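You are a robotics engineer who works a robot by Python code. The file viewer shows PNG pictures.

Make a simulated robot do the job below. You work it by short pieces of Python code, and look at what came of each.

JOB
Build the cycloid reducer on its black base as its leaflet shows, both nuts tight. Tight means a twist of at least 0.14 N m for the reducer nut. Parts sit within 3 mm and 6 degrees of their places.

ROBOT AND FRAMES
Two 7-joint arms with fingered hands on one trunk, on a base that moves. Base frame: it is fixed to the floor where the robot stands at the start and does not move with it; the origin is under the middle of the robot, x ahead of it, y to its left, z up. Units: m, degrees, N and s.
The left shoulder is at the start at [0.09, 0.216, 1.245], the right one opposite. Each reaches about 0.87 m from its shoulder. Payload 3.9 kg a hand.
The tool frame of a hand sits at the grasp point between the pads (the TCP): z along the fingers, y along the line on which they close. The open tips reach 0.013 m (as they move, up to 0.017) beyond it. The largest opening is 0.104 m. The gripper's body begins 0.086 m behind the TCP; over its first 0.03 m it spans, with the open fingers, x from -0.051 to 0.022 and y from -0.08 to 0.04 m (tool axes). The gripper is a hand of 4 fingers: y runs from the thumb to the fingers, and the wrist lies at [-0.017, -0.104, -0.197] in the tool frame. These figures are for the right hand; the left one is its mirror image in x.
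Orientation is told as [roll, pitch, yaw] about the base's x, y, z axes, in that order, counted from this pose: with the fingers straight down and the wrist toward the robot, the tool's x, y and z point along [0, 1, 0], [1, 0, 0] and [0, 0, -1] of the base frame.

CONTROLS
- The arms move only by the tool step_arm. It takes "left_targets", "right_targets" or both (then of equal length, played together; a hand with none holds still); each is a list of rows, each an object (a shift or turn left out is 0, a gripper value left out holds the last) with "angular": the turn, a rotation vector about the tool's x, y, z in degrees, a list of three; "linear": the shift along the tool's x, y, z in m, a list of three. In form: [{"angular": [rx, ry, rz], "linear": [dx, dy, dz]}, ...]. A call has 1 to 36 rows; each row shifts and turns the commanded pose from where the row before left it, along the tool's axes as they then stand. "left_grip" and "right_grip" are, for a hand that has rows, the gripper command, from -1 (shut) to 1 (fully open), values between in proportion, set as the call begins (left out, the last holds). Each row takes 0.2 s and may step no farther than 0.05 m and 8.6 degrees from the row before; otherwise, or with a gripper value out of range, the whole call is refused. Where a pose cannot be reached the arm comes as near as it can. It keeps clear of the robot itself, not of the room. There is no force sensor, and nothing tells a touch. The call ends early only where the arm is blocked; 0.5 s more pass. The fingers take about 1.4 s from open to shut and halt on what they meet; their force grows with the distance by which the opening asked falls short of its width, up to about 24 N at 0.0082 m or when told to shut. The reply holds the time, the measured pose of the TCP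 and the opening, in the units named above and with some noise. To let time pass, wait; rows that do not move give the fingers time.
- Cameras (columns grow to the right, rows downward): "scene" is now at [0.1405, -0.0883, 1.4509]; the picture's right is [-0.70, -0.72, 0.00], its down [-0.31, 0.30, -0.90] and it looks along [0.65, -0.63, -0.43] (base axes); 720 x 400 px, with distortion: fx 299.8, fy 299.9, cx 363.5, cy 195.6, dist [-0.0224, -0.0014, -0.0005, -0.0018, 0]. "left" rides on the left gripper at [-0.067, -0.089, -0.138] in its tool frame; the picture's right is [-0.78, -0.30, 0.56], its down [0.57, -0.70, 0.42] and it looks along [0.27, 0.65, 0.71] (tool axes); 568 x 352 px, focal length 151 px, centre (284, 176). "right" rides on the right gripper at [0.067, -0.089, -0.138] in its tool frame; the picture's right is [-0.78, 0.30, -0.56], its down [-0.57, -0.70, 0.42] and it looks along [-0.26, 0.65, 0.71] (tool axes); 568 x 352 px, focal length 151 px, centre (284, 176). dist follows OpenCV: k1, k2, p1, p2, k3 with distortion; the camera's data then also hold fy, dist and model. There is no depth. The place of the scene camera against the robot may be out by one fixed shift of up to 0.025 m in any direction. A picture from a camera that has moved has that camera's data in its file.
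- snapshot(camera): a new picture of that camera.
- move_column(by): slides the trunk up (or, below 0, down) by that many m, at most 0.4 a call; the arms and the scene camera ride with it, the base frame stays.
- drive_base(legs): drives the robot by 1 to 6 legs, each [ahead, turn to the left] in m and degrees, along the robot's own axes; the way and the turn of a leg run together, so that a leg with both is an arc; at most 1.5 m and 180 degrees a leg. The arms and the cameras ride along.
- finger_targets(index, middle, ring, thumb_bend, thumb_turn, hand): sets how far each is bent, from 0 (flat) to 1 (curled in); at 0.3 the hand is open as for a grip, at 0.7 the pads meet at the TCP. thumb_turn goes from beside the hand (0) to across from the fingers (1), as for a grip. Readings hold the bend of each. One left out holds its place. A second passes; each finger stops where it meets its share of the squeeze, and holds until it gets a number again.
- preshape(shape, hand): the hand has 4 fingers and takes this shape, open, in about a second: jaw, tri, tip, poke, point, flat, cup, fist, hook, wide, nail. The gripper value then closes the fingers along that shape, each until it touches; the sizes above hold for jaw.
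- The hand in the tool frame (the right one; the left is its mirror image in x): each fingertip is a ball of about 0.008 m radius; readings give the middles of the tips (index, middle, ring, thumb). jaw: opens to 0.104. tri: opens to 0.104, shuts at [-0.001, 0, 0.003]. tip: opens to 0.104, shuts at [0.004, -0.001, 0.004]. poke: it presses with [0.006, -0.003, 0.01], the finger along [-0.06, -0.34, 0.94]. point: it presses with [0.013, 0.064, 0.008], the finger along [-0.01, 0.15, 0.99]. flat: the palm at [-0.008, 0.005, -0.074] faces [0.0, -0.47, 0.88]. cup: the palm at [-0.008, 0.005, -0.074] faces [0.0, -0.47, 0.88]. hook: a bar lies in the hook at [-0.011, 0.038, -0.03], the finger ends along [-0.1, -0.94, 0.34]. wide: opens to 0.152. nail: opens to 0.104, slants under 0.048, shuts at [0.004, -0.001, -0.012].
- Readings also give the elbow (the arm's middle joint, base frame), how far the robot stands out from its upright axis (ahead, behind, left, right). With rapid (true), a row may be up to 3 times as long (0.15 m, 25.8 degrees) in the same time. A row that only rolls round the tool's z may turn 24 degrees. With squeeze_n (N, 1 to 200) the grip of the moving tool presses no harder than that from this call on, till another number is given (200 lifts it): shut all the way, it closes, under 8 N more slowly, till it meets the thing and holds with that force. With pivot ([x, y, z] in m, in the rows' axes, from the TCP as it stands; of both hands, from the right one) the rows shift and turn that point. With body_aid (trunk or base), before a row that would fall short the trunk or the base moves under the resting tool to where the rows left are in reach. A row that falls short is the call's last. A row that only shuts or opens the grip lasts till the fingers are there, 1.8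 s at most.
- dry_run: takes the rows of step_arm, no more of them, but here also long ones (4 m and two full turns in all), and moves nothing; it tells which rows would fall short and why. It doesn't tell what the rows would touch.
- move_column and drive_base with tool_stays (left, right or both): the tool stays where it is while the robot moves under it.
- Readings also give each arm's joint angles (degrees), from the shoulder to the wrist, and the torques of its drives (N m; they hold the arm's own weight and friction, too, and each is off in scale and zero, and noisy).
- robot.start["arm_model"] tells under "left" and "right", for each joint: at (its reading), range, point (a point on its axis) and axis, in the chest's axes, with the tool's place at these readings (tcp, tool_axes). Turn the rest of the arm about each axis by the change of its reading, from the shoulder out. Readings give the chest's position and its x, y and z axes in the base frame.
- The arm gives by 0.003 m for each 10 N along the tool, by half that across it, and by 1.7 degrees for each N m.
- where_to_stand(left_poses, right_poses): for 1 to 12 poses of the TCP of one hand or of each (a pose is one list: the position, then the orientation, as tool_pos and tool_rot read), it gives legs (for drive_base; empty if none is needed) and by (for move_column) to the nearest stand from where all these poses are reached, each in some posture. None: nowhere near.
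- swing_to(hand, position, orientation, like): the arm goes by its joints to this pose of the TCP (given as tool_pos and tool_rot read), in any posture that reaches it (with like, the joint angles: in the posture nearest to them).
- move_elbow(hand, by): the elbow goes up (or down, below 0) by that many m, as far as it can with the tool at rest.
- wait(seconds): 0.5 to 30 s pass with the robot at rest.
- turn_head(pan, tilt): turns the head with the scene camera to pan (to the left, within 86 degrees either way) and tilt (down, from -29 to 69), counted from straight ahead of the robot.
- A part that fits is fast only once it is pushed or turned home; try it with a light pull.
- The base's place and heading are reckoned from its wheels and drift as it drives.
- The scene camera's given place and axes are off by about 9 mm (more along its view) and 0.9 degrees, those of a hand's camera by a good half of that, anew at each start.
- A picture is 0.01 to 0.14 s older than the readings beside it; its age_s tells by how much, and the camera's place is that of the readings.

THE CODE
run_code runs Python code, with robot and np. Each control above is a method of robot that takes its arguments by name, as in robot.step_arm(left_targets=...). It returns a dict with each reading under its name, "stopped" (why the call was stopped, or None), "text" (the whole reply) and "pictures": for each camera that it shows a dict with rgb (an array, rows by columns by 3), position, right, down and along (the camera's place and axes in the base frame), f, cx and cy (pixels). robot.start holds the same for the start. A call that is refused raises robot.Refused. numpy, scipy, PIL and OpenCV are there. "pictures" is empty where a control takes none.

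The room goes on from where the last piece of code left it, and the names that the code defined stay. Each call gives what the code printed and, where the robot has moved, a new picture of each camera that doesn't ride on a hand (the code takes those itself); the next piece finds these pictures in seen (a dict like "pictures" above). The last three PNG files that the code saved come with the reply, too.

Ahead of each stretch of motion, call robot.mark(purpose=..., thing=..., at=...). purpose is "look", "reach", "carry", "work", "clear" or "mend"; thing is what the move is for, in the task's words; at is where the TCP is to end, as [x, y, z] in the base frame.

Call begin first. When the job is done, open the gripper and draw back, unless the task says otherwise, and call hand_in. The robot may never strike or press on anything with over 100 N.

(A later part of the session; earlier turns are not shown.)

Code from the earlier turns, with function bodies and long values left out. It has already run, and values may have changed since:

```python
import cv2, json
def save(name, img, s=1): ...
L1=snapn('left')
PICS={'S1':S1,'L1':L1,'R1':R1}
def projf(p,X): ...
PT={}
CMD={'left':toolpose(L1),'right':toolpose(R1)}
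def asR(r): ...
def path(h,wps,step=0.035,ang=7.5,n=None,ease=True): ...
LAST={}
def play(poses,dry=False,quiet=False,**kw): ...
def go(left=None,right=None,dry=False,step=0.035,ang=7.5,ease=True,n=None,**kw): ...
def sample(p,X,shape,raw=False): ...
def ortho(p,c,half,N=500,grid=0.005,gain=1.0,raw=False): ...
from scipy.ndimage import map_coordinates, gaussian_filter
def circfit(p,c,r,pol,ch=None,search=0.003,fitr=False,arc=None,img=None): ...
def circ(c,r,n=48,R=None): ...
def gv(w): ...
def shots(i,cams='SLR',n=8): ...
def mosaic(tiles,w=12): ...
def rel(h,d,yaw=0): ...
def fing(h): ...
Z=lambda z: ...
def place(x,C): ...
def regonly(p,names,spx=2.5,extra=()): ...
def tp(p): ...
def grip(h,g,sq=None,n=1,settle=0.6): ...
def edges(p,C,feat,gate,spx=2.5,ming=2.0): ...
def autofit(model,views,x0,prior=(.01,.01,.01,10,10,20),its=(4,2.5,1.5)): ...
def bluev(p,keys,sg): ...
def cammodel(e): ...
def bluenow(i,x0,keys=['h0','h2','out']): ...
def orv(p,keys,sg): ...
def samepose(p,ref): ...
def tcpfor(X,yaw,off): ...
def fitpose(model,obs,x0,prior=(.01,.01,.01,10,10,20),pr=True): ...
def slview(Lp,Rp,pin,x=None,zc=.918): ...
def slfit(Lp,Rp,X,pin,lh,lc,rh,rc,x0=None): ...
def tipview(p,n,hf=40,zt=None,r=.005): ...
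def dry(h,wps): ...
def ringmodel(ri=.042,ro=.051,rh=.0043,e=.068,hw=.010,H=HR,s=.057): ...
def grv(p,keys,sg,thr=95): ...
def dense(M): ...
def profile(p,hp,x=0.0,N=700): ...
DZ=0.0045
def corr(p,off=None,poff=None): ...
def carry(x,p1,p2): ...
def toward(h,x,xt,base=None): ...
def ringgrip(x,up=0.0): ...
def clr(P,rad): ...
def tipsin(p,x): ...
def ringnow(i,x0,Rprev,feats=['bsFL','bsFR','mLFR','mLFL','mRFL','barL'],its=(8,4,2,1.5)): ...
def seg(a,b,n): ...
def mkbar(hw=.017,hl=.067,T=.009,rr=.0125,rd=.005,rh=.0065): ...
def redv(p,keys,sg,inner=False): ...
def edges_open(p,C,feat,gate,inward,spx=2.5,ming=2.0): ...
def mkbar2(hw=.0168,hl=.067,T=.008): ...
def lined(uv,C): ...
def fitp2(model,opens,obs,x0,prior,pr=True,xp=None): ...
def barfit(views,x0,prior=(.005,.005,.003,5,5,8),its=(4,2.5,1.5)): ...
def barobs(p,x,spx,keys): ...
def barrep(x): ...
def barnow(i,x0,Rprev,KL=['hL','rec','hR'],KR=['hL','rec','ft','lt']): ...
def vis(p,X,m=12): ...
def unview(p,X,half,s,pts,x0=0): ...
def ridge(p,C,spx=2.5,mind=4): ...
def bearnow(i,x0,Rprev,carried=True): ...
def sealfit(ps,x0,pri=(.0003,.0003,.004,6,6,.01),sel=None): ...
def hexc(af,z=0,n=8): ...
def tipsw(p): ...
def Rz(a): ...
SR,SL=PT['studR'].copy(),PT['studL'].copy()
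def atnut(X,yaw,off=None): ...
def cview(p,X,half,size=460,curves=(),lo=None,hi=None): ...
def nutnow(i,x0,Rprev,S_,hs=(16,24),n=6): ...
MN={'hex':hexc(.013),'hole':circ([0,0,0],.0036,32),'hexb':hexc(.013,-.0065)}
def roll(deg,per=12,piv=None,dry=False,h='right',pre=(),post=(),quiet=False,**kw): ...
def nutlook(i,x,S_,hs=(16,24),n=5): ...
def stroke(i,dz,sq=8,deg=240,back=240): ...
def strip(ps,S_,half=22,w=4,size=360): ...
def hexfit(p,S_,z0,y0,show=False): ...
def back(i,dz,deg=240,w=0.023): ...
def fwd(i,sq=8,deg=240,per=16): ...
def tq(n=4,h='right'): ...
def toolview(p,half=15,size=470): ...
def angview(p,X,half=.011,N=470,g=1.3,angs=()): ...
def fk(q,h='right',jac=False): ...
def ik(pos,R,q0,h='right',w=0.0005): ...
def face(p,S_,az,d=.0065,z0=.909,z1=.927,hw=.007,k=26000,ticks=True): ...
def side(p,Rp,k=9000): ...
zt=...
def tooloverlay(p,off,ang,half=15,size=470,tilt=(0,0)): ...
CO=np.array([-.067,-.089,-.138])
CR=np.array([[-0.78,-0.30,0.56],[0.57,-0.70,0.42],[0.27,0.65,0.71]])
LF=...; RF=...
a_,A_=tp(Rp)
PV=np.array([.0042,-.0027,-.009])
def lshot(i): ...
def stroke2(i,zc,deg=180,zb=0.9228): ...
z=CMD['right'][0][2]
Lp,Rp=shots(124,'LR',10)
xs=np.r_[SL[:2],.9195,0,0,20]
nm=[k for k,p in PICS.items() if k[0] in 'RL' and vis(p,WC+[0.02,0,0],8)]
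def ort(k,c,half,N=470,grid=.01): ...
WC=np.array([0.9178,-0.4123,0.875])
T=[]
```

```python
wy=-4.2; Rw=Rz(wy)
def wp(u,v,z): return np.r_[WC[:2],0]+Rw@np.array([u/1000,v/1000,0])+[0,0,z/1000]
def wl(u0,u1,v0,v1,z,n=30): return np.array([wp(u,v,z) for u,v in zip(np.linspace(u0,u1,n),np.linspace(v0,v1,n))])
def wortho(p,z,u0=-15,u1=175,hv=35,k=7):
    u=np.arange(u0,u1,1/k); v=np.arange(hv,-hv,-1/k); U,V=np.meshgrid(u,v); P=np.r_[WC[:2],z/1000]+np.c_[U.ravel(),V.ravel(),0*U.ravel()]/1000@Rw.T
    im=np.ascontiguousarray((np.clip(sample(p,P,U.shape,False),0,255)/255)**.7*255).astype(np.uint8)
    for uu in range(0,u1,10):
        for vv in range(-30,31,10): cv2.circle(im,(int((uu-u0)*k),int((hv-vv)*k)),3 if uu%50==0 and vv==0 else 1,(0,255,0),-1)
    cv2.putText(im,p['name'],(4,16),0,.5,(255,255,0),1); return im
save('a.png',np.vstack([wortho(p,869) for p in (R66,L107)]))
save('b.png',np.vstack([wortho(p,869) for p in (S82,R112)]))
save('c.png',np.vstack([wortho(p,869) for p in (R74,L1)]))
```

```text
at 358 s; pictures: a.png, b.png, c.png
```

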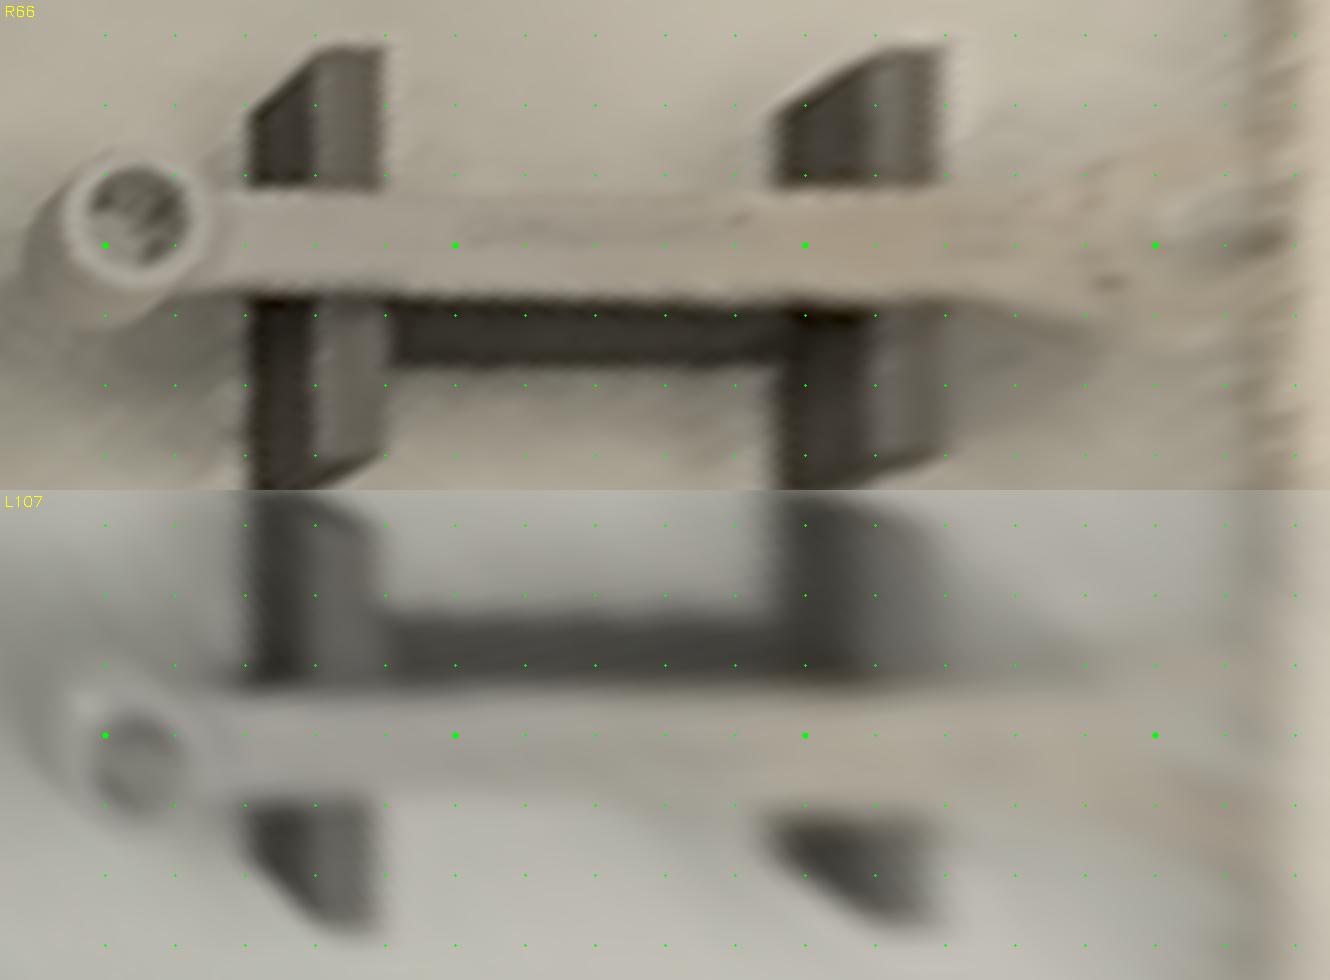

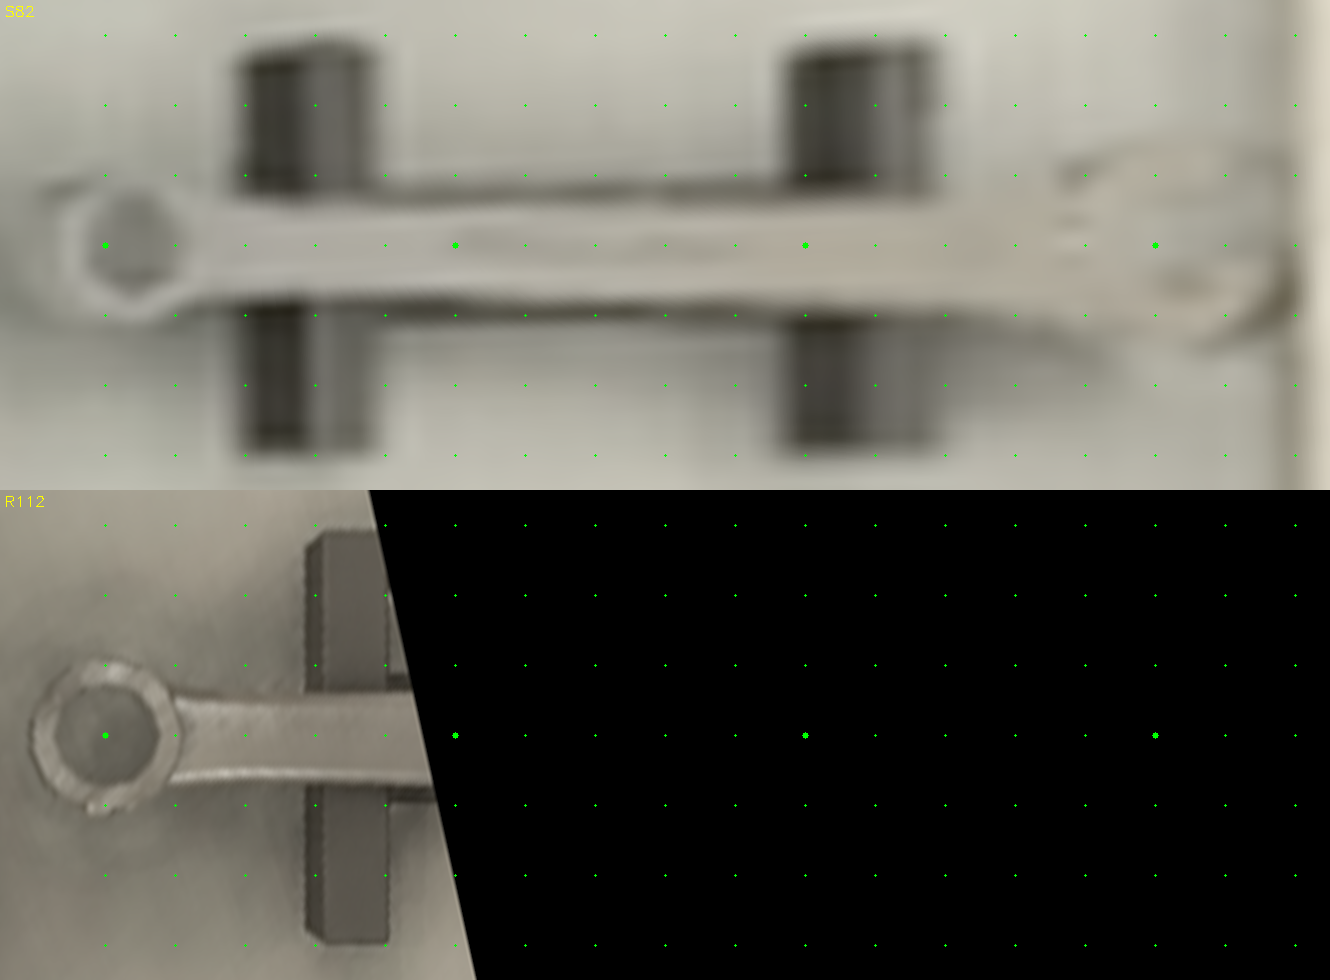

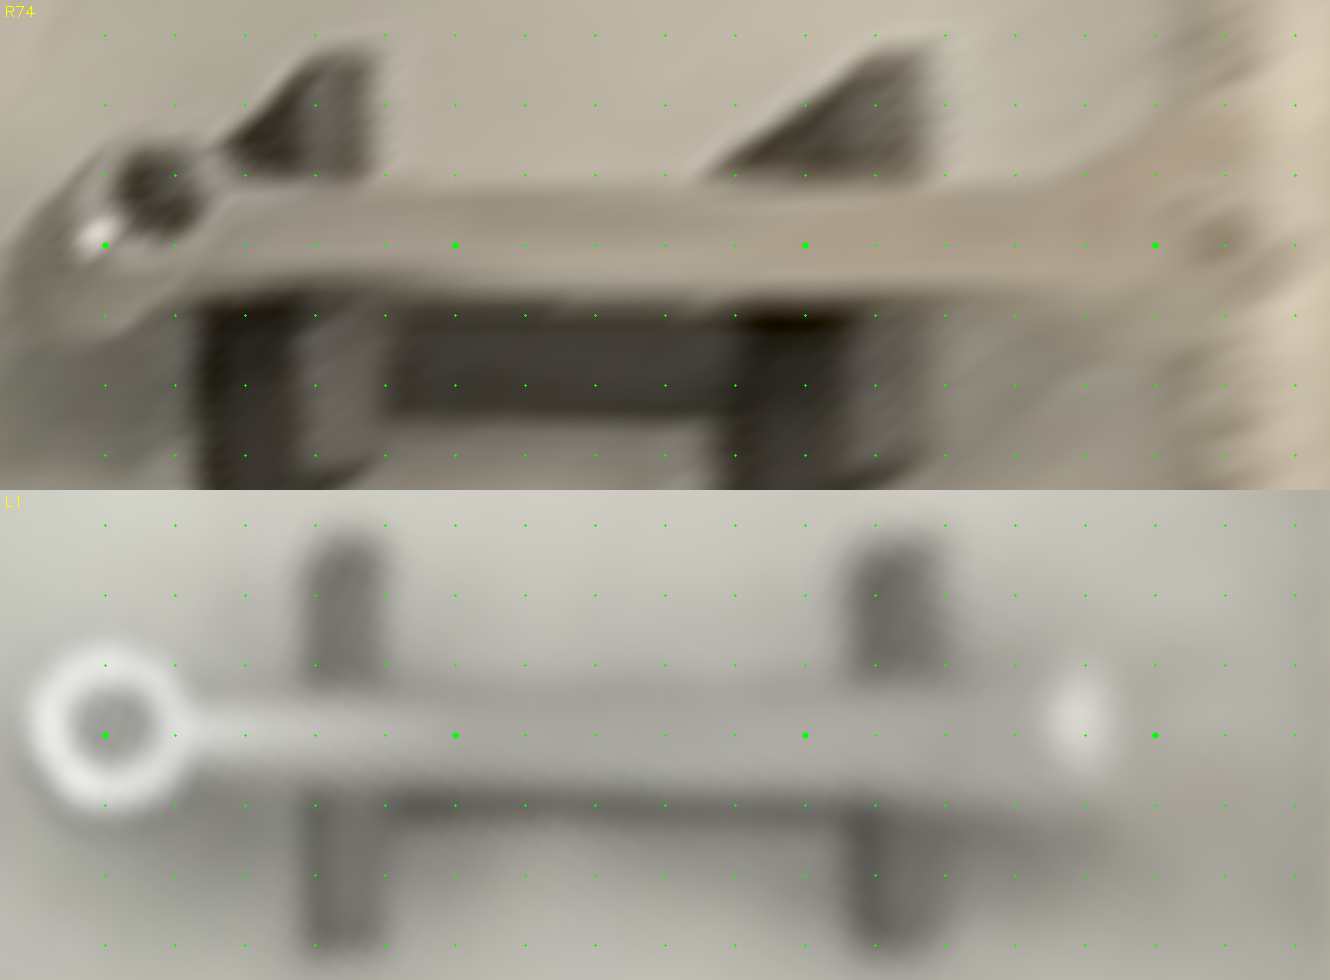

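```python
UG=0.063; yw=wy+90
WG=np.r_[WC[:2],0]+Rw@np.array([UG,0,0])+[0,0,0.871+0.008]; print(WG)
q=np.array(LAST['right_joint angles']); 
for y,pp in ((20,[0.86,-0.37,0.95]),(55,[0.93,-0.40,0.95]),(yw,WG+[0,0,.05]),(yw,WG)):
    q,e=ik(np.array(pp),asR(y),q); print(y,q.round(0),round(e,3),fk(q,jac=True)[3][3].round(3))
for S_,ph in ((SL,(5,35,65,95,65,35,5,-25,-45)),(SR,(20,-10,-40,-70,-100,-130))):
    for f in ph:
        pp=np.r_[S_[:2],0.9255]+UG*np.array([np.cos(np.radians(f)),np.sin(np.radians(f)),0]); q,e=ik(pp,asR(f+90),q); print(f,pp.round(3),q.round(0),round(e,3),fk(q,jac=True)[3][3].round(3))
RL2=asR([-18,0,-6]); LP2=np.array([0.80,-0.18,1.058])-RL2@CO; print(LP2,ik(LP2,RL2,np.array(LAST['left_joint angles']),'left'))
for X in (SL,PT['bsBL'],PT['bsFL'],PT['mLFR'],PT['mLFL']):
    d=CR@(RL2.T@(X-[0.80,-0.18,1.058])); print(round(284+151*d[0]/d[2]),round(176+151*d[1]/d[2]))
```

```text
[ 0.98063081 -0.41691401  0.879     ]
20 [ 72.  43. -84. 116.  38. -67.  79.] 0.0 [ 0.672 -0.756  1.189]
55 [ 71.  45. -76. 100.  71. -45.  16.] 0.0 [ 0.666 -0.769  1.192]
85.8 [ 69.  29. -59.  65.  98. -64. -48.] 0.0 [ 0.686 -0.698  1.158]
85.8 [ 66.  25. -61.  59.  98. -61. -53.] 0.0 [ 0.683 -0.684  1.138]
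5 [ 0.886 -0.343  0.926] [ 66.  30. -63.  86.  93. -61. -38.] 0.0 [ 0.678 -0.709  1.144]
35 [ 0.874 -0.312  0.926] [ 71.  15. -60.  64. 103. -80. -71.] 0.0 [ 0.692 -0.629  1.15 ]
65 [ 0.85  -0.291  0.926] [  79.    0.  -60.   44.  104.  -97. -100.] 0.0 [ 0.685 -0.546  1.17 ]
95 [ 0.817 -0.286  0.926] [  83.   -8.  -64.   38.  101. -109. -123.] 0.0 [ 0.669 -0.501  1.179]
65 [ 0.85  -0.291  0.926] [  79.    0.  -60.   44.  104.  -97. -100.] 0.0 [ 0.685 -0.546  1.17 ]
35 [ 0.874 -0.312  0.926] [ 70.  15. -58.  65. 100. -81. -71.] 0.0 [ 0.69  -0.628  1.144]
5 [ 0.886 -0.343  0.926] [ 60.  27. -56.  86.  87. -67. -38.] 0.0 [ 0.67  -0.702  1.117]
-25 [ 0.88  -0.375  0.926] [ 48.  33. -53. 103.  59. -63.   0.] 0.0 [ 0.63  -0.747  1.077]
-45 [ 0.867 -0.393  0.926] [ 41.  34. -52. 112.  40. -68.  24.] 0.0 [ 0.603 -0.756  1.05 ]
20 [ 0.874 -0.441  0.926] [ 47.  27. -36.  88.  84. -90. -59.] 0.0 [ 0.634 -0.724  1.068]
-10 [ 0.877 -0.473  0.926] [ 35.  32. -31. 103.  69. -80. -32.] 0.0 [ 0.585 -0.759  1.035]
-40 [ 0.863 -0.503  0.926] [ 22.  31. -28. 117.  45. -78.  -4.] 0.0 [ 0.529 -0.767  0.998]
-70 [ 0.836 -0.522  0.926] [ 12.  26. -31. 125.  17. -85.  24.] 0.0 [ 0.483 -0.746  0.968]
-100 [ 0.804 -0.525  0.926] [  9.  19. -38. 127.  -9. -98.  50.] 0.0 [ 0.461 -0.708  0.949]
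-130 [ 0.774 -0.511  0.926] [   9.    7.  -45.  120.  -28. -115.   72.] 0.0 [ 0.464 -0.651  0.94 ]
[ 0.89071554 -0.16834205  0.90605006] (array([  55.54702105,   88.39348767,  -80.73482544,  100.06447474,
        -83.42854022,   20.65470556, -158.62635659]), np.float64(2.0950608431171016e-05))
504 153
406 161
522 246
538 314
309 415
at 358 s; pictures: none, as the robot has not moved
```

```python
p0=CMD['right'][0]
W=[(p0+[0,0,.016],None),(p0+[0.012,-.006,.032],8),(np.r_[0.91,-0.39,0.95],50),(WG+[0,0,.055],yw)]
if dry('right',W+[(WG,yw)]) and dry('left',[(LP2,RL2)]):
    robot.mark(purpose='reach',thing='wrench',at=list(map(float,WG)))
    PR=path('right',W); PL=path('left',[(LP2,RL2)],n=6); PL=PL+[PL[-1]]*(len(PR)-len(PL))
    play({'right':PR,'left':PL})
    r=robot.preshape(shape='tri',hand='right'); LAST.update(r)
    go(right=[(WG+[0,0,.022],yw)],n=5,right_grip=gv(0.034)); fing('right')
    Sp,Lp,Rp=shots(125,'SLR',10); regonly(Lp,LF); regonly(Rp,RF)
    save('a.png',np.clip(Rp['f32'],0,255).astype(np.uint8),2.4)
    save('b.png',wortho(Rp,873))
    c,r_,s=circfit(Rp,WC,.0071,-1,search=.002); print(c,s)
    xw=np.r_[WC,0,0,wy]; tipsin(Rp,xw)
```

```text
every row is in reach
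every row is in reach
t 361.7 stopped: None
right pos [0.9817, -0.4163, 0.9333] rot [-0.1, -0.3, 85.8] err mm [ 1.1  0.6 -0.7] w 0.0233 q [75.2, 31.8, -70.8, 64.9, 109.9, -58.0, -50.1]
left pos [0.8922, -0.1704, 0.9064] rot [-18.0, 0.0, -6.0] err mm [ 1.5 -2.1  0.3] w 0.0805 q [55.3, 87.9, -80.7, 99.8, -84.4, 20.4, -157.9]
t 364.1 stopped: None
right pos [0.9812, -0.417, 0.901] rot [-0.2, -0.3, 85.7] err mm [ 0.6 -0.1  0. ] w 0.0343 q [72.6, 29.2, -70.8, 61.7, 108.6, -56.6, -52.6]
tips [[0.0088, 0.0239, 0.0026], [-0.0107, 0.0245, 0.0041], [-0.0295, -0.0068, -0.0537], [0.001, -0.0257, 0.0032]] bend [0.58, 0.57, 0.95, 0.57, 1.0] tq [19.85, 4.51, 9.22, 1.77, -0.31, 0.43, -0.09]
left cam-derived [ 0.8903 -0.1687  0.9062] [-17.78   0.02  -6.09] minus cmd mm [-0.38 -0.35  0.17] [ 0.22 -0.   -0.09]
right cam-derived [ 0.981  -0.4171  0.9003] [-0.24 -0.32 85.7 ] minus cmd mm [ 0.36 -0.23 -0.72] [ 0.3  -0.26 -0.1 ]
L125 2 rms 0.14 [ 0.31 -0.11  0.1 ] []
R125 5 rms 1.08 [-0.03 -0.24 -0.49] [('bsFL', [0.9, 3.1])]
[ 0.9173617  -0.41275213  0.875     ] 6.989243030548096
tips in part frame [[54.6, 23.5, 17.8], [74.1, 24.0, 16.4], [62.3, -26.1, 16.9]]
at 364 s; pictures: scene, a.png, b.png
```

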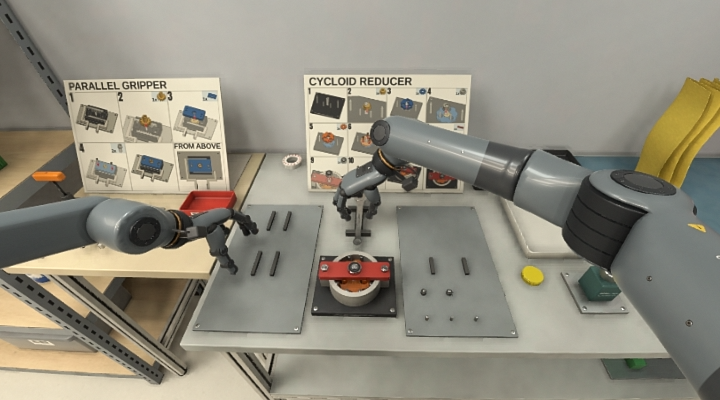

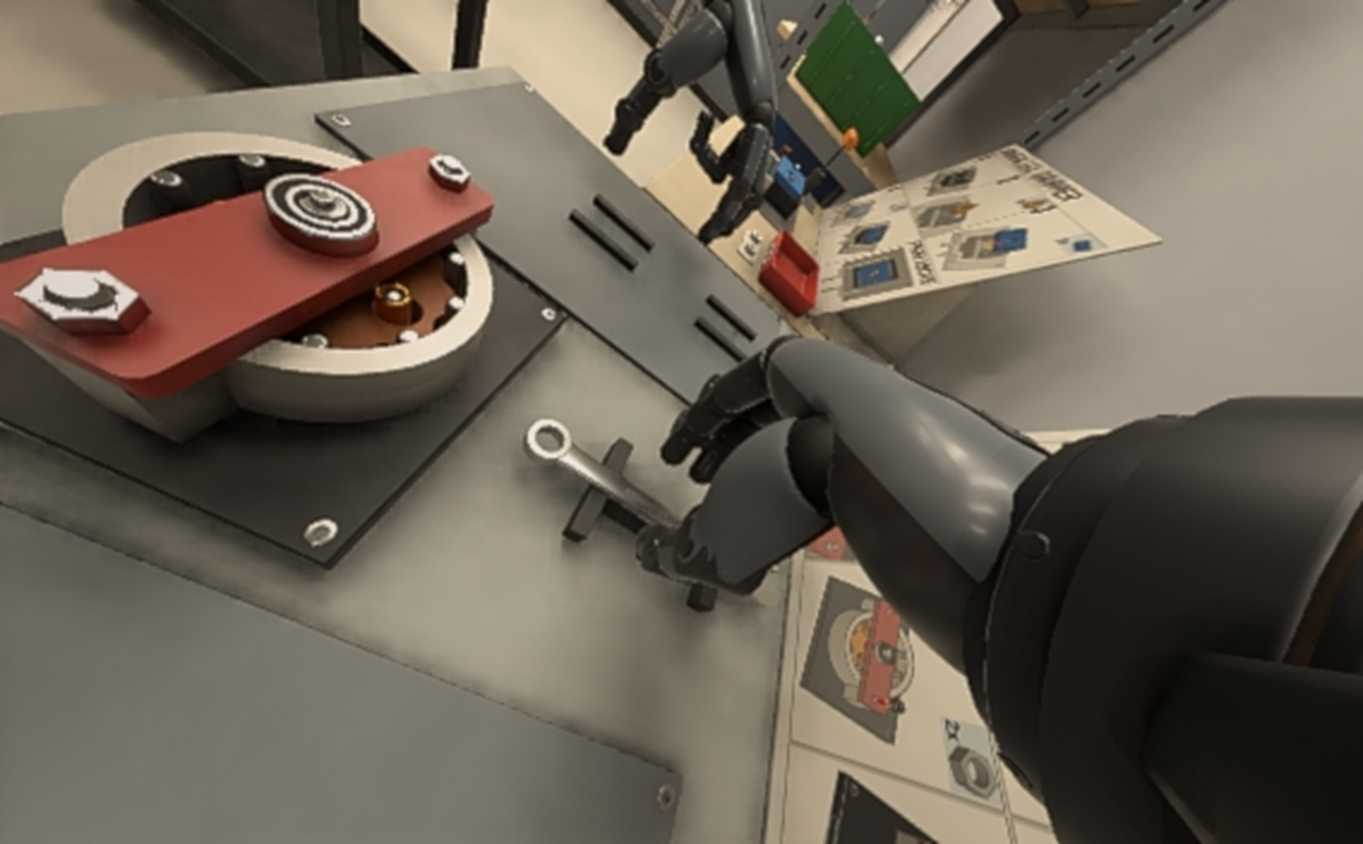

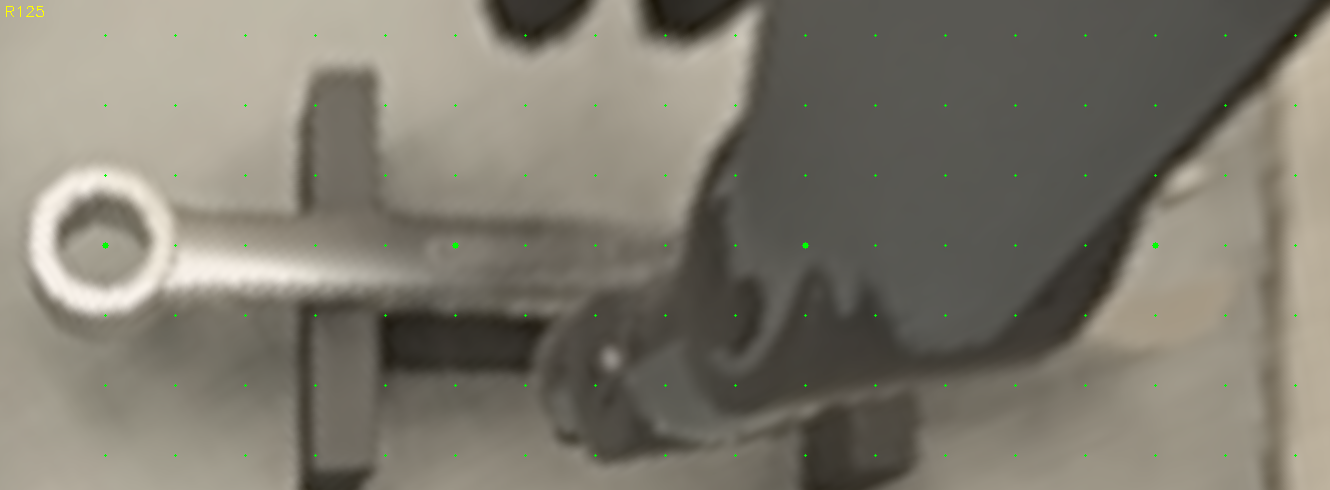

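```python
def ringc(p,c,r=.0071): return circfit(p,c,r,-1,search=.0015)[0]
rays=[]
for k in ['R112','R114','R88','R89','R66','R125','R105','L107','L82']:
    p=PICS[k]; c=ringc(p,WC); o=corr(p)['position']; rays.append((o,(c-o)/np.linalg.norm(c-o)))
A=sum(np.eye(3)-np.outer(d,d) for o,d in rays); b=sum((np.eye(3)-np.outer(d,d))@o for o,d in rays); WC2=np.linalg.solve(A,b); print(WC2.round(4),[round(1000*np.linalg.norm(np.cross(WC2-o,d)),2) for o,d in rays])
Cw=[circ(WC2,.0104),circ(WC2-[0,0,.009],.0104)]
xa=hexfit(R125,SR,.9192,-40); xb_=hexfit(R125,SL,.9198,5)
T=[cview(R66,WC2-[0,0,.004],16,470,Cw),cview(R74,WC2-[0,0,.004],12,470,Cw),cview(R125,WC2-[0,0,.004],16,470,Cw),
   cview(R125,SR-[0,0,.005],34,470,[place(np.r_[SR[:2],.9192,0,0,-40],MN['hex']),circ(SR,.0032),place(np.r_[SR[:2],.9192,0,0,-40],MN['hexb'])]),cview(R125,SL-[0,0,.005],14,470,[place(np.r_[SL[:2],.9198,0,0,5],MN['hex']),circ(SL,.0032),place(np.r_[SL[:2],.9198,0,0,5],MN['hexb'])]),cview(L125,SL-[0,0,.005],20,470,[place(np.r_[SL[:2],.9198,0,0,5],MN['hex']),circ(SL,.0032),place(np.r_[SL[:2],.9198,0,0,5],MN['hexb'])])]
save('a.png',mosaic(T,3))
save('b.png',mosaic([angview(R125,np.r_[SR[:2],.9192],angs=[-40]),angview(R125,np.r_[SL[:2],.9198],angs=[5]),angview(L125,np.r_[SL[:2],.9198],angs=[5])],3))
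```

```text
[ 0.9177 -0.4124  0.8749] [np.float64(0.17), np.float64(0.34), np.float64(0.17), np.float64(0.2), np.float64(0.25), np.float64(0.44), np.float64(0.25), np.float64(0.22), np.float64(0.24)]
R125 top 920.76 flats -39.9 dx 0.69 score 146
R125 top 920.09 flats 5.5 dx 0.22 score 103
at 364 s; pictures: a.png, b.png
```

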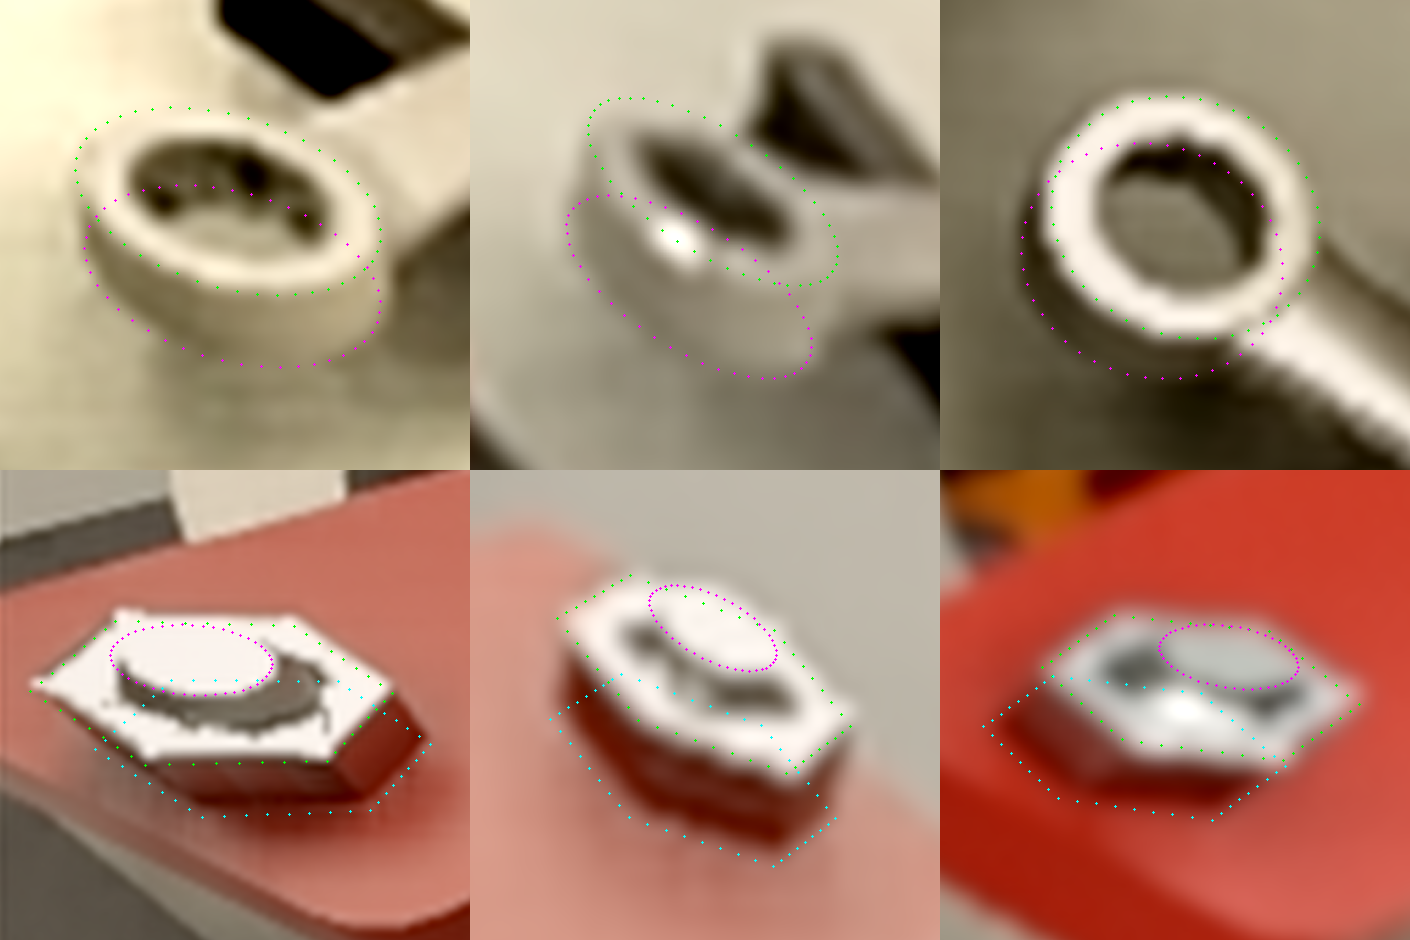

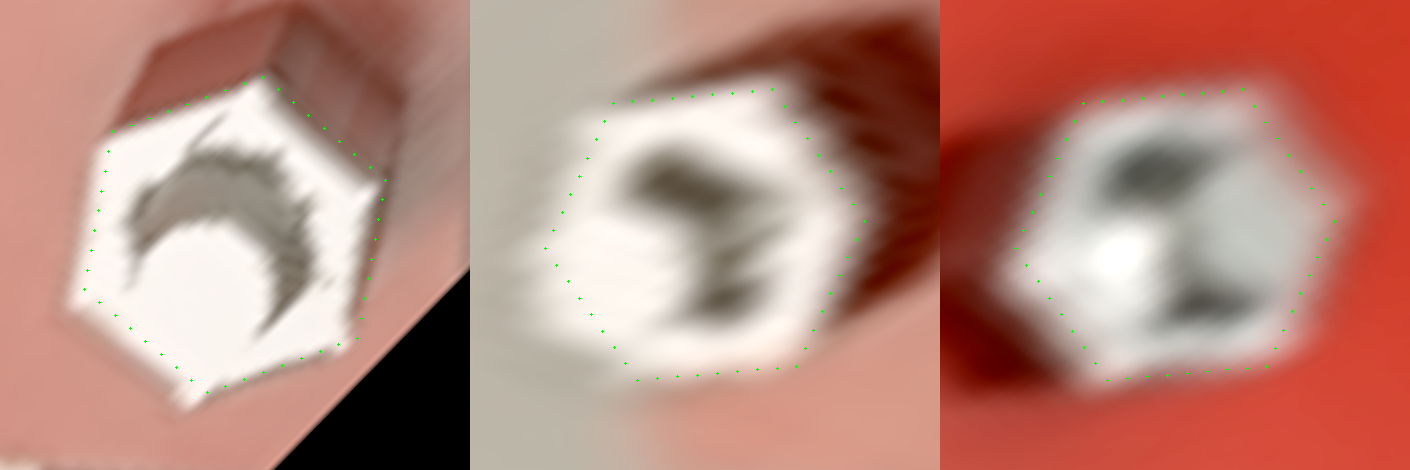

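```python
go(right=[rel('right',Rw@np.array([0,.0022,0])+[0,0,-.0222])],n=4)
Rp,=shots(126,'R',5); RF2=['bsBL','bsBR','mLFL','mRBL'] if 'mRBL' in PT else ['bsBL','bsBR','mLFL']; regonly(Rp,RF2); xw=np.r_[WC2,0,0,wy]; tipsin(Rp,xw)
a_,A_=tp(Rp); zt=(a_-Z(DZ)+np.array(Rp['tips'])[[0,1,3]]@A_.T)[:,2].mean(); print(zt); fing('right')
if .8683<zt<.8712:
    grip('right',-1,16)
    Rq,=shots(127,'R',8); samepose(Rq,Rp); tipsin(Rq,xw)
    print(ringc(Rp,WC2).round(4),ringc(Rq,WC2).round(4))
    save('b.png',np.vstack([wortho(Rp,872,u1=120),wortho(Rq,872,u1=120)]))
```

```text
t 365.3 stopped: None
right pos [0.9822, -0.4137, 0.879] rot [-0.2, -0.3, 85.7] err mm [1.4 1.  0.2] w 0.0328 q [71.0, 26.7, -70.6, 58.3, 107.8, -55.9, -54.8]
right cam-derived [ 0.9814 -0.4154  0.8779] [-0.2  -0.21 85.67] minus cmd mm [ 0.62 -0.72 -0.94] [ 0.2  -0.21 -0.13]
Traceback (most recent call last):
  File "code176", line 3, in <module>
    Rp,=shots(126,'R',5); RF2=['bsBL','bsBR','mLFL','mRBL'] if 'mRBL' in PT else ['bsBL','bsBR','mLFL']; regonly(Rp,RF2); xw=np.r_[WC2,0,0,wy]; tipsin(Rp,xw)
                                                                                                         ~~~~~~~^^^^^^^^
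  File "code31", line 6, in regonly
    T=auto(p,names,spx); os_=[o for o in OBS if o[0]==p['name']]; ps=np.array([.0006]*3+[.0012]*3)
  File "code21", line 16, in auto
    r,pol,ch,sg=CAT[n]; X=PT[n]; dep=np.dot(X-q['position'],q['along'])
                ~~~^^^
KeyError: 'mRBL'
at 365 s; pictures: scene
```

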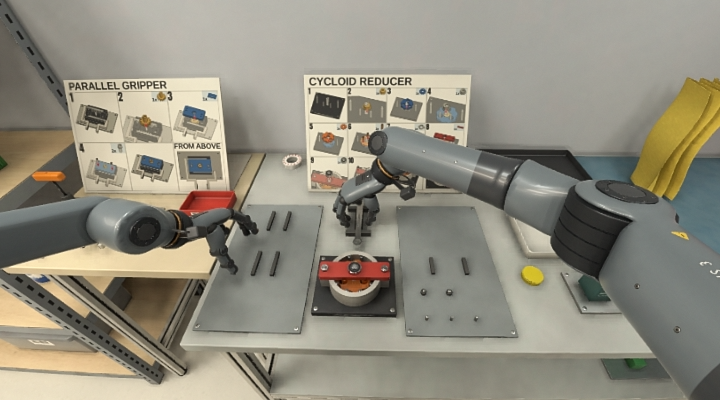

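```python
Rp=R126; RF2=['bsBL','bsBR','mLFL']; regonly(Rp,RF2); xw=np.r_[WC2,0,0,wy]; tipsin(Rp,xw)
a_,A_=tp(Rp); zt=(a_-Z(DZ)+np.array(Rp['tips'])[[0,1,3]]@A_.T)[:,2].mean(); print(zt); fing('right')
if .8683<zt<.8712:
    grip('right',-1,16)
    Rq,=shots(127,'R',8); samepose(Rq,Rp); tipsin(Rq,xw)
    print(ringc(Rp,WC2).round(4),ringc(Rq,WC2).round(4))
    save('b.png',np.vstack([wortho(Rp,872,u1=120),wortho(Rq,872,u1=120)]))
```

```text
R126 3 rms 0.22 [-0.31 -0.03 -0.2 ] []
tips in part frame [[54.6, 26.2, -5.4], [74.3, 26.0, -5.3], [62.9, -24.1, -5.8]]
0.8694294178275349
tips [[0.0089, 0.0246, 0.0037], [-0.0109, 0.0244, 0.0036], [-0.0295, -0.0068, -0.0537], [0.0004, -0.0257, 0.0039]] bend [0.57, 0.57, 0.95, 0.59, 1.0] tq [19.82, 3.54, 9.02, 1.75, -0.31, 0.4, -0.1]
t 367.5 stopped: None
right pos [0.9822, -0.4137, 0.8789] rot [-0.2, -0.2, 85.7] err mm [1.4 1.  0.1] w 0.0082 q [71.0, 26.8, -70.6, 58.4, 107.8, -55.8, -54.8]
tips [[0.0075, 0.0125, 0.0037], [-0.0107, 0.0122, 0.0043], [-0.0299, -0.0058, -0.0635], [0.0, -0.0122, 0.0034]] bend [0.66, 0.67, 1.0, 0.67, 1.0] tq [20.62, 3.92, 9.15, 1.66, -0.16, 0.35, -0.13]
right cam-derived [ 0.9813 -0.4154  0.8778] [-0.22 -0.19 85.66] minus cmd mm [ 0.49 -0.68 -1.04] [ 0.18 -0.24 -0.14]
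tips in part frame [[55.9, 14.1, -5.5], [74.1, 13.8, -6.0], [63.4, -10.6, -5.2]]
[ 0.9175 -0.4123  0.8749] [ 0.9159 -0.4139  0.8749]
at 367 s; pictures: scene, b.png
```

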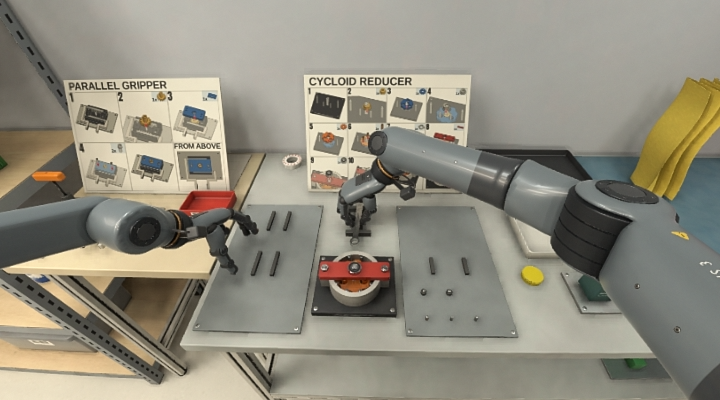

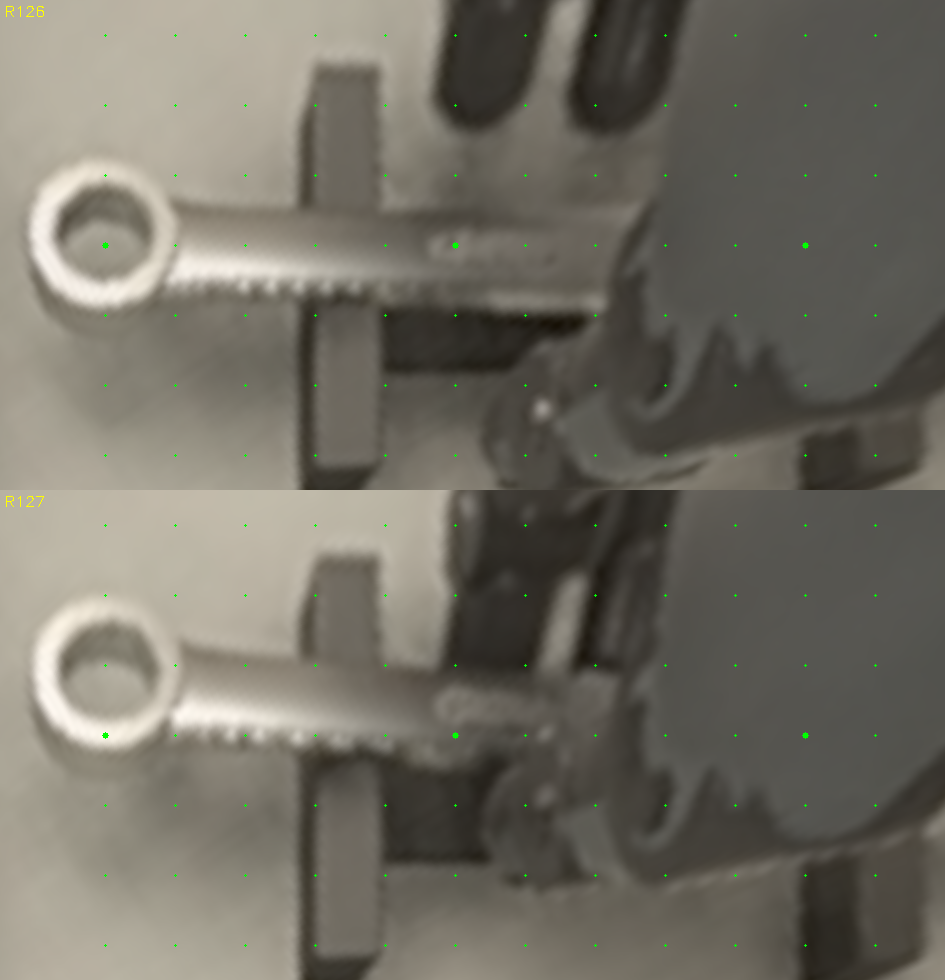

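```python
hwid=lambda u:np.interp(u,[10,20,45,75,110],[.0058,.0055,.0063,.0069,.0075])
us=np.linspace(13,44,20)
MW={'in':circ([0,0,0],.0070,36),'out':circ([0,0,0],.0104,48)[::-1],'bot':circ([0,0,-.009],.0104,48)[::-1],'inb':circ([0,0,-.009],.0070,36),
    'hl':np.c_[np.linspace(13,120,40)/1000,hwid(np.linspace(13,120,40)),np.full(40,-.0045)],'hr':np.c_[np.linspace(13,120,40)/1000,-hwid(np.linspace(13,120,40)),np.full(40,-.0045)]}
Lp=lshot(127); x0=np.r_[WC2+[0.0004,.005,.0035],0,0,wy-2.7]
C=lambda x:[place(x,MW[k]) for k in ('in','out','bot','hl','hr')]
save('a.png',mosaic([cview(R127,x0[:3]+[.02,0,0],40,700,C(x0)),cview(L127,x0[:3]+[.05,0,0],50,700,C(x0)),cview(R126,x0[:3]+[.02,0,0],40,700,C(xw)),cview(L125,x0[:3]+[.05,0,0],50,700,C(xw))],2))
```

```text
left cam-derived [ 0.8903 -0.1687  0.9062] [-17.79   0.02  -6.1 ] minus cmd mm [-0.39 -0.38  0.16] [ 0.21 -0.   -0.1 ]
L127 2 rms 0.13 [ 0.26 -0.11  0.1 ] []
at 367 s; pictures: a.png
```

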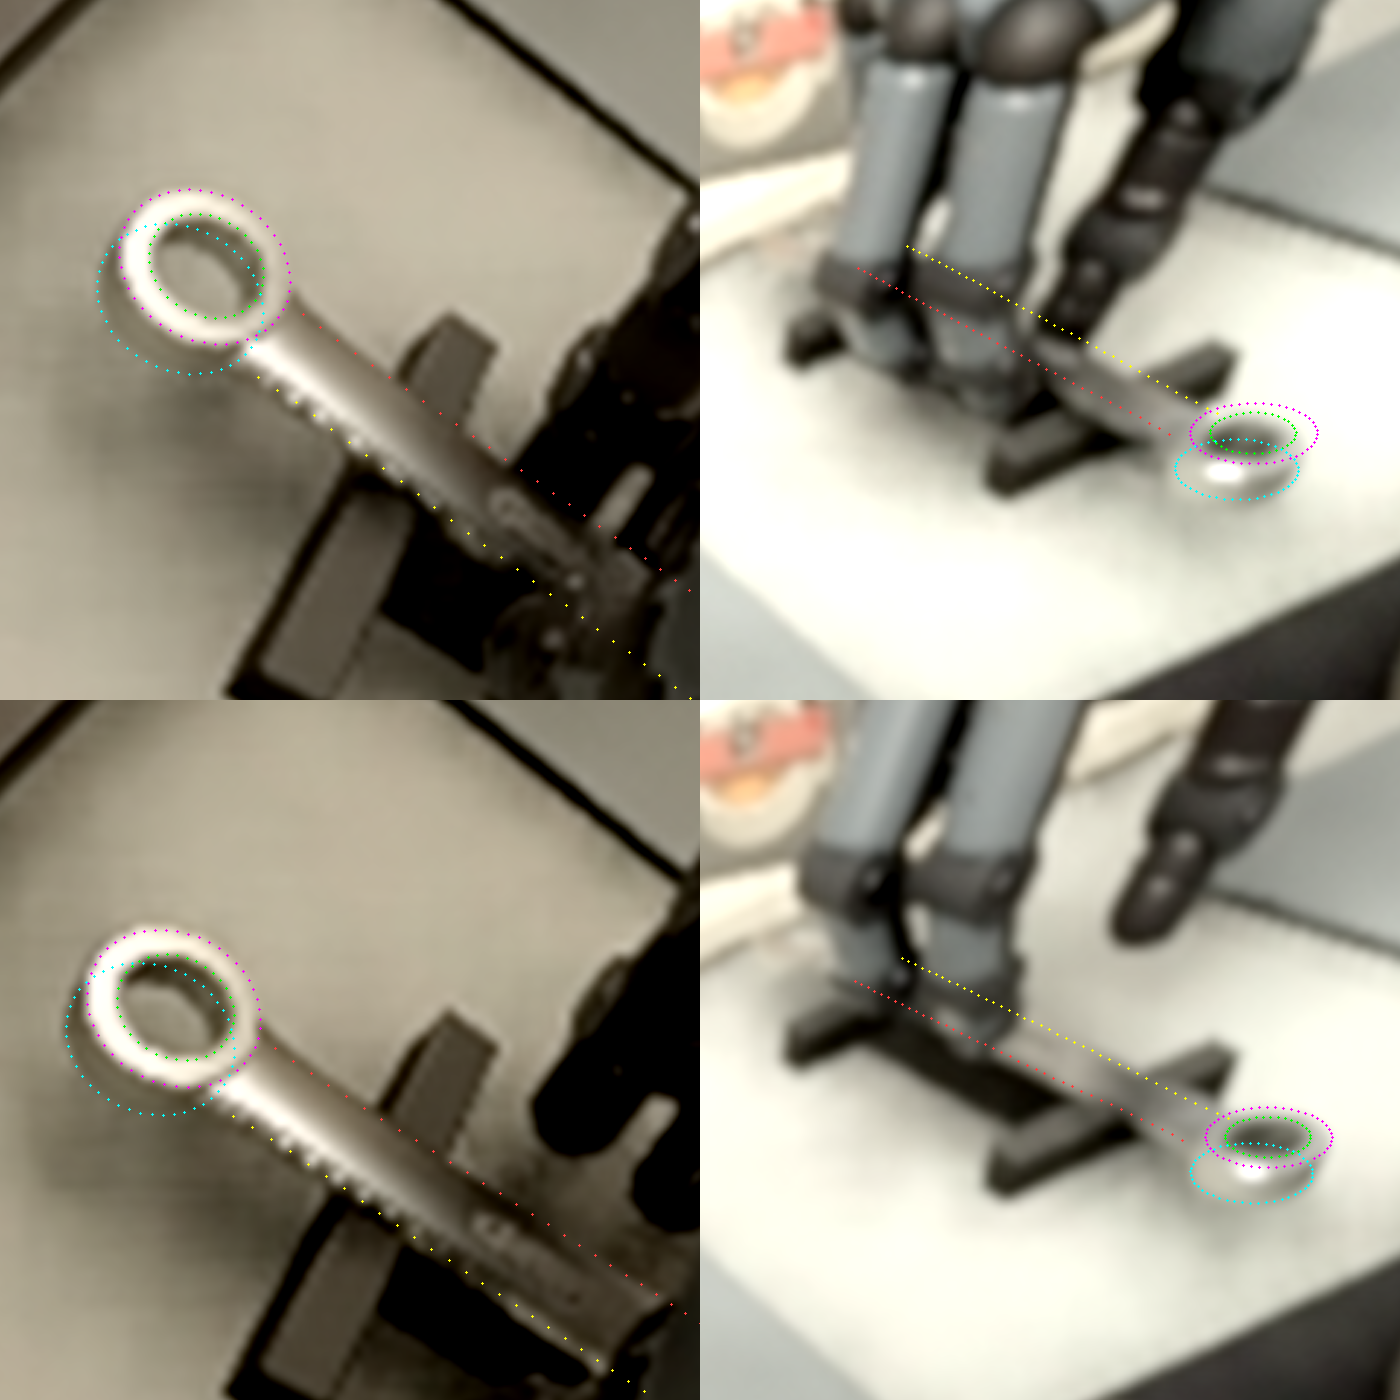

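```python
def ray(p,X): o=corr(p)['position']; return o,(X-o)/np.linalg.norm(X-o)
def tri2(rays):
    A=sum(np.eye(3)-np.outer(d,d) for o,d in rays); X=np.linalg.solve(A,sum((np.eye(3)-np.outer(d,d))@o for o,d in rays)); return X,[round(1000*float(np.linalg.norm(np.cross(X-o,d))),2) for o,d in rays]
cR=circfit(R127,x0[:3],.0071,-1,search=.003)[0]; cL=circfit(L127,x0[:3],.0071,-1,search=.004)[0]
cL0=circfit(L125,WC2,.0071,-1,search=.004)[0]; print('left bias',((cL0-WC2)*1000).round(1))
Xr,e=tri2([ray(R127,cR),ray(L127,cL-(cL0-WC2))]); print(((Xr-WC2)@Rw*1000).round(1),e)
a_,A_=tp(R127); RO=A_.T@(Xr+Z(DZ)-a_); print('ring top centre in tool',RO.round(4))
def handle_az(p,Xr):
    a_,A_=tp(p); t=np.array(p['tips']); g=a_-Z(DZ)+A_@((t[0]+t[1])/4+t[3]/2); d=g-Xr; return np.degrees(np.arctan2(d[1],d[0])),d[2]
print(handle_az(R127,Xr)); dphi=handle_az(R127,Xr)[0]-(np.degrees(np.arctan2(A_[1,1],A_[0,1]))-90); print('dphi',dphi)
def atring(X,phi,tilt=None):
    R=asR(phi+90-dphi); return (np.array(X)+Z(DZ)-R@RO,R)
p0=CMD['right'][0]
W=[(p0+[0,0,.025],None),atring([0.905,-0.405,0.935],-4),atring([0.86,-0.365,0.942],2),atring(np.r_[SL[0]+.006,SL[1],0.940],6),atring(np.r_[SL[:2],0.9365],6)]
if dry('right',W):
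    robot.mark(purpose='carry',thing='wrench',at=list(map(float,W[-1][0])))
    go(right=W,squeeze_n=200); fing('right')
    Lp,Rp=shots(128,'LR',8); regonly(Lp,LF); regonly(Rp,['bsBL','bsBR','bsFR','mLFR','mLFL','mRFL'])
    a_,A_=tp(Rp); x0=np.r_[a_-Z(DZ)+A_@RO,0,0,6]; print(x0.round(4))
    save('a.png',mosaic([cview(Rp,x0[:3]+[.015,0,-.005],36,700,C(x0)),cview(Lp,x0[:3]+[.015,0,-.005],50,700,C(x0))],2))
    save('b.png',mosaic([cview(Rp,x0[:3]+[.015,0,-.005],36,700),cview(Lp,x0[:3]+[.015,0,-.005],50,700)],2))
```

```text
left bias [0.  0.2 0. ]
[0.3 5.9 1.9] [0.02, 0.02]
ring top centre in tool [ 0.0631  0.0041 -0.0039]
(np.float64(-7.935830169208544), np.float64(-0.007417817940747029))
dphi -3.6134921570934617
every row is in reach
t 369.4 stopped: None
right pos [0.8867, -0.3412, 0.9371] rot [-0.2, -0.2, 99.5] err mm [0.9 0.9 0. ] w 0.0007 q [74.7, 32.3, -72.9, 83.4, 106.3, -56.4, -45.2]
tips [[0.0073, 0.0069, 0.0046], [-0.0111, 0.0039, 0.0012], [-0.0298, -0.0037, -0.0641], [0.0007, -0.0031, 0.0009]] bend [0.7, 0.72, 1.0, 0.72, 1.0] tq [18.17, 3.79, 11.03, 1.69, -0.28, 0.5, -0.18]
left cam-derived [ 0.8902 -0.1689  0.9063] [-17.79   0.02  -6.09] minus cmd mm [-0.48 -0.56  0.27] [ 0.21 -0.01 -0.09]
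right cam-derived [ 0.8857 -0.3422  0.935 ] [-0.28 -0.26 99.5 ] minus cmd mm [-0.05 -0.12 -2.06] [ 0.3  -0.23 -0.12]
L128 2 rms 0.22 [ 0.28 -0.17  0.17] []
R128 5 rms 0.35 [0.01 0.27 0.25] []
[ 0.8228 -0.3483  0.9344  0.      0.      6.    ]
at 369 s; pictures: scene, a.png, b.png
```

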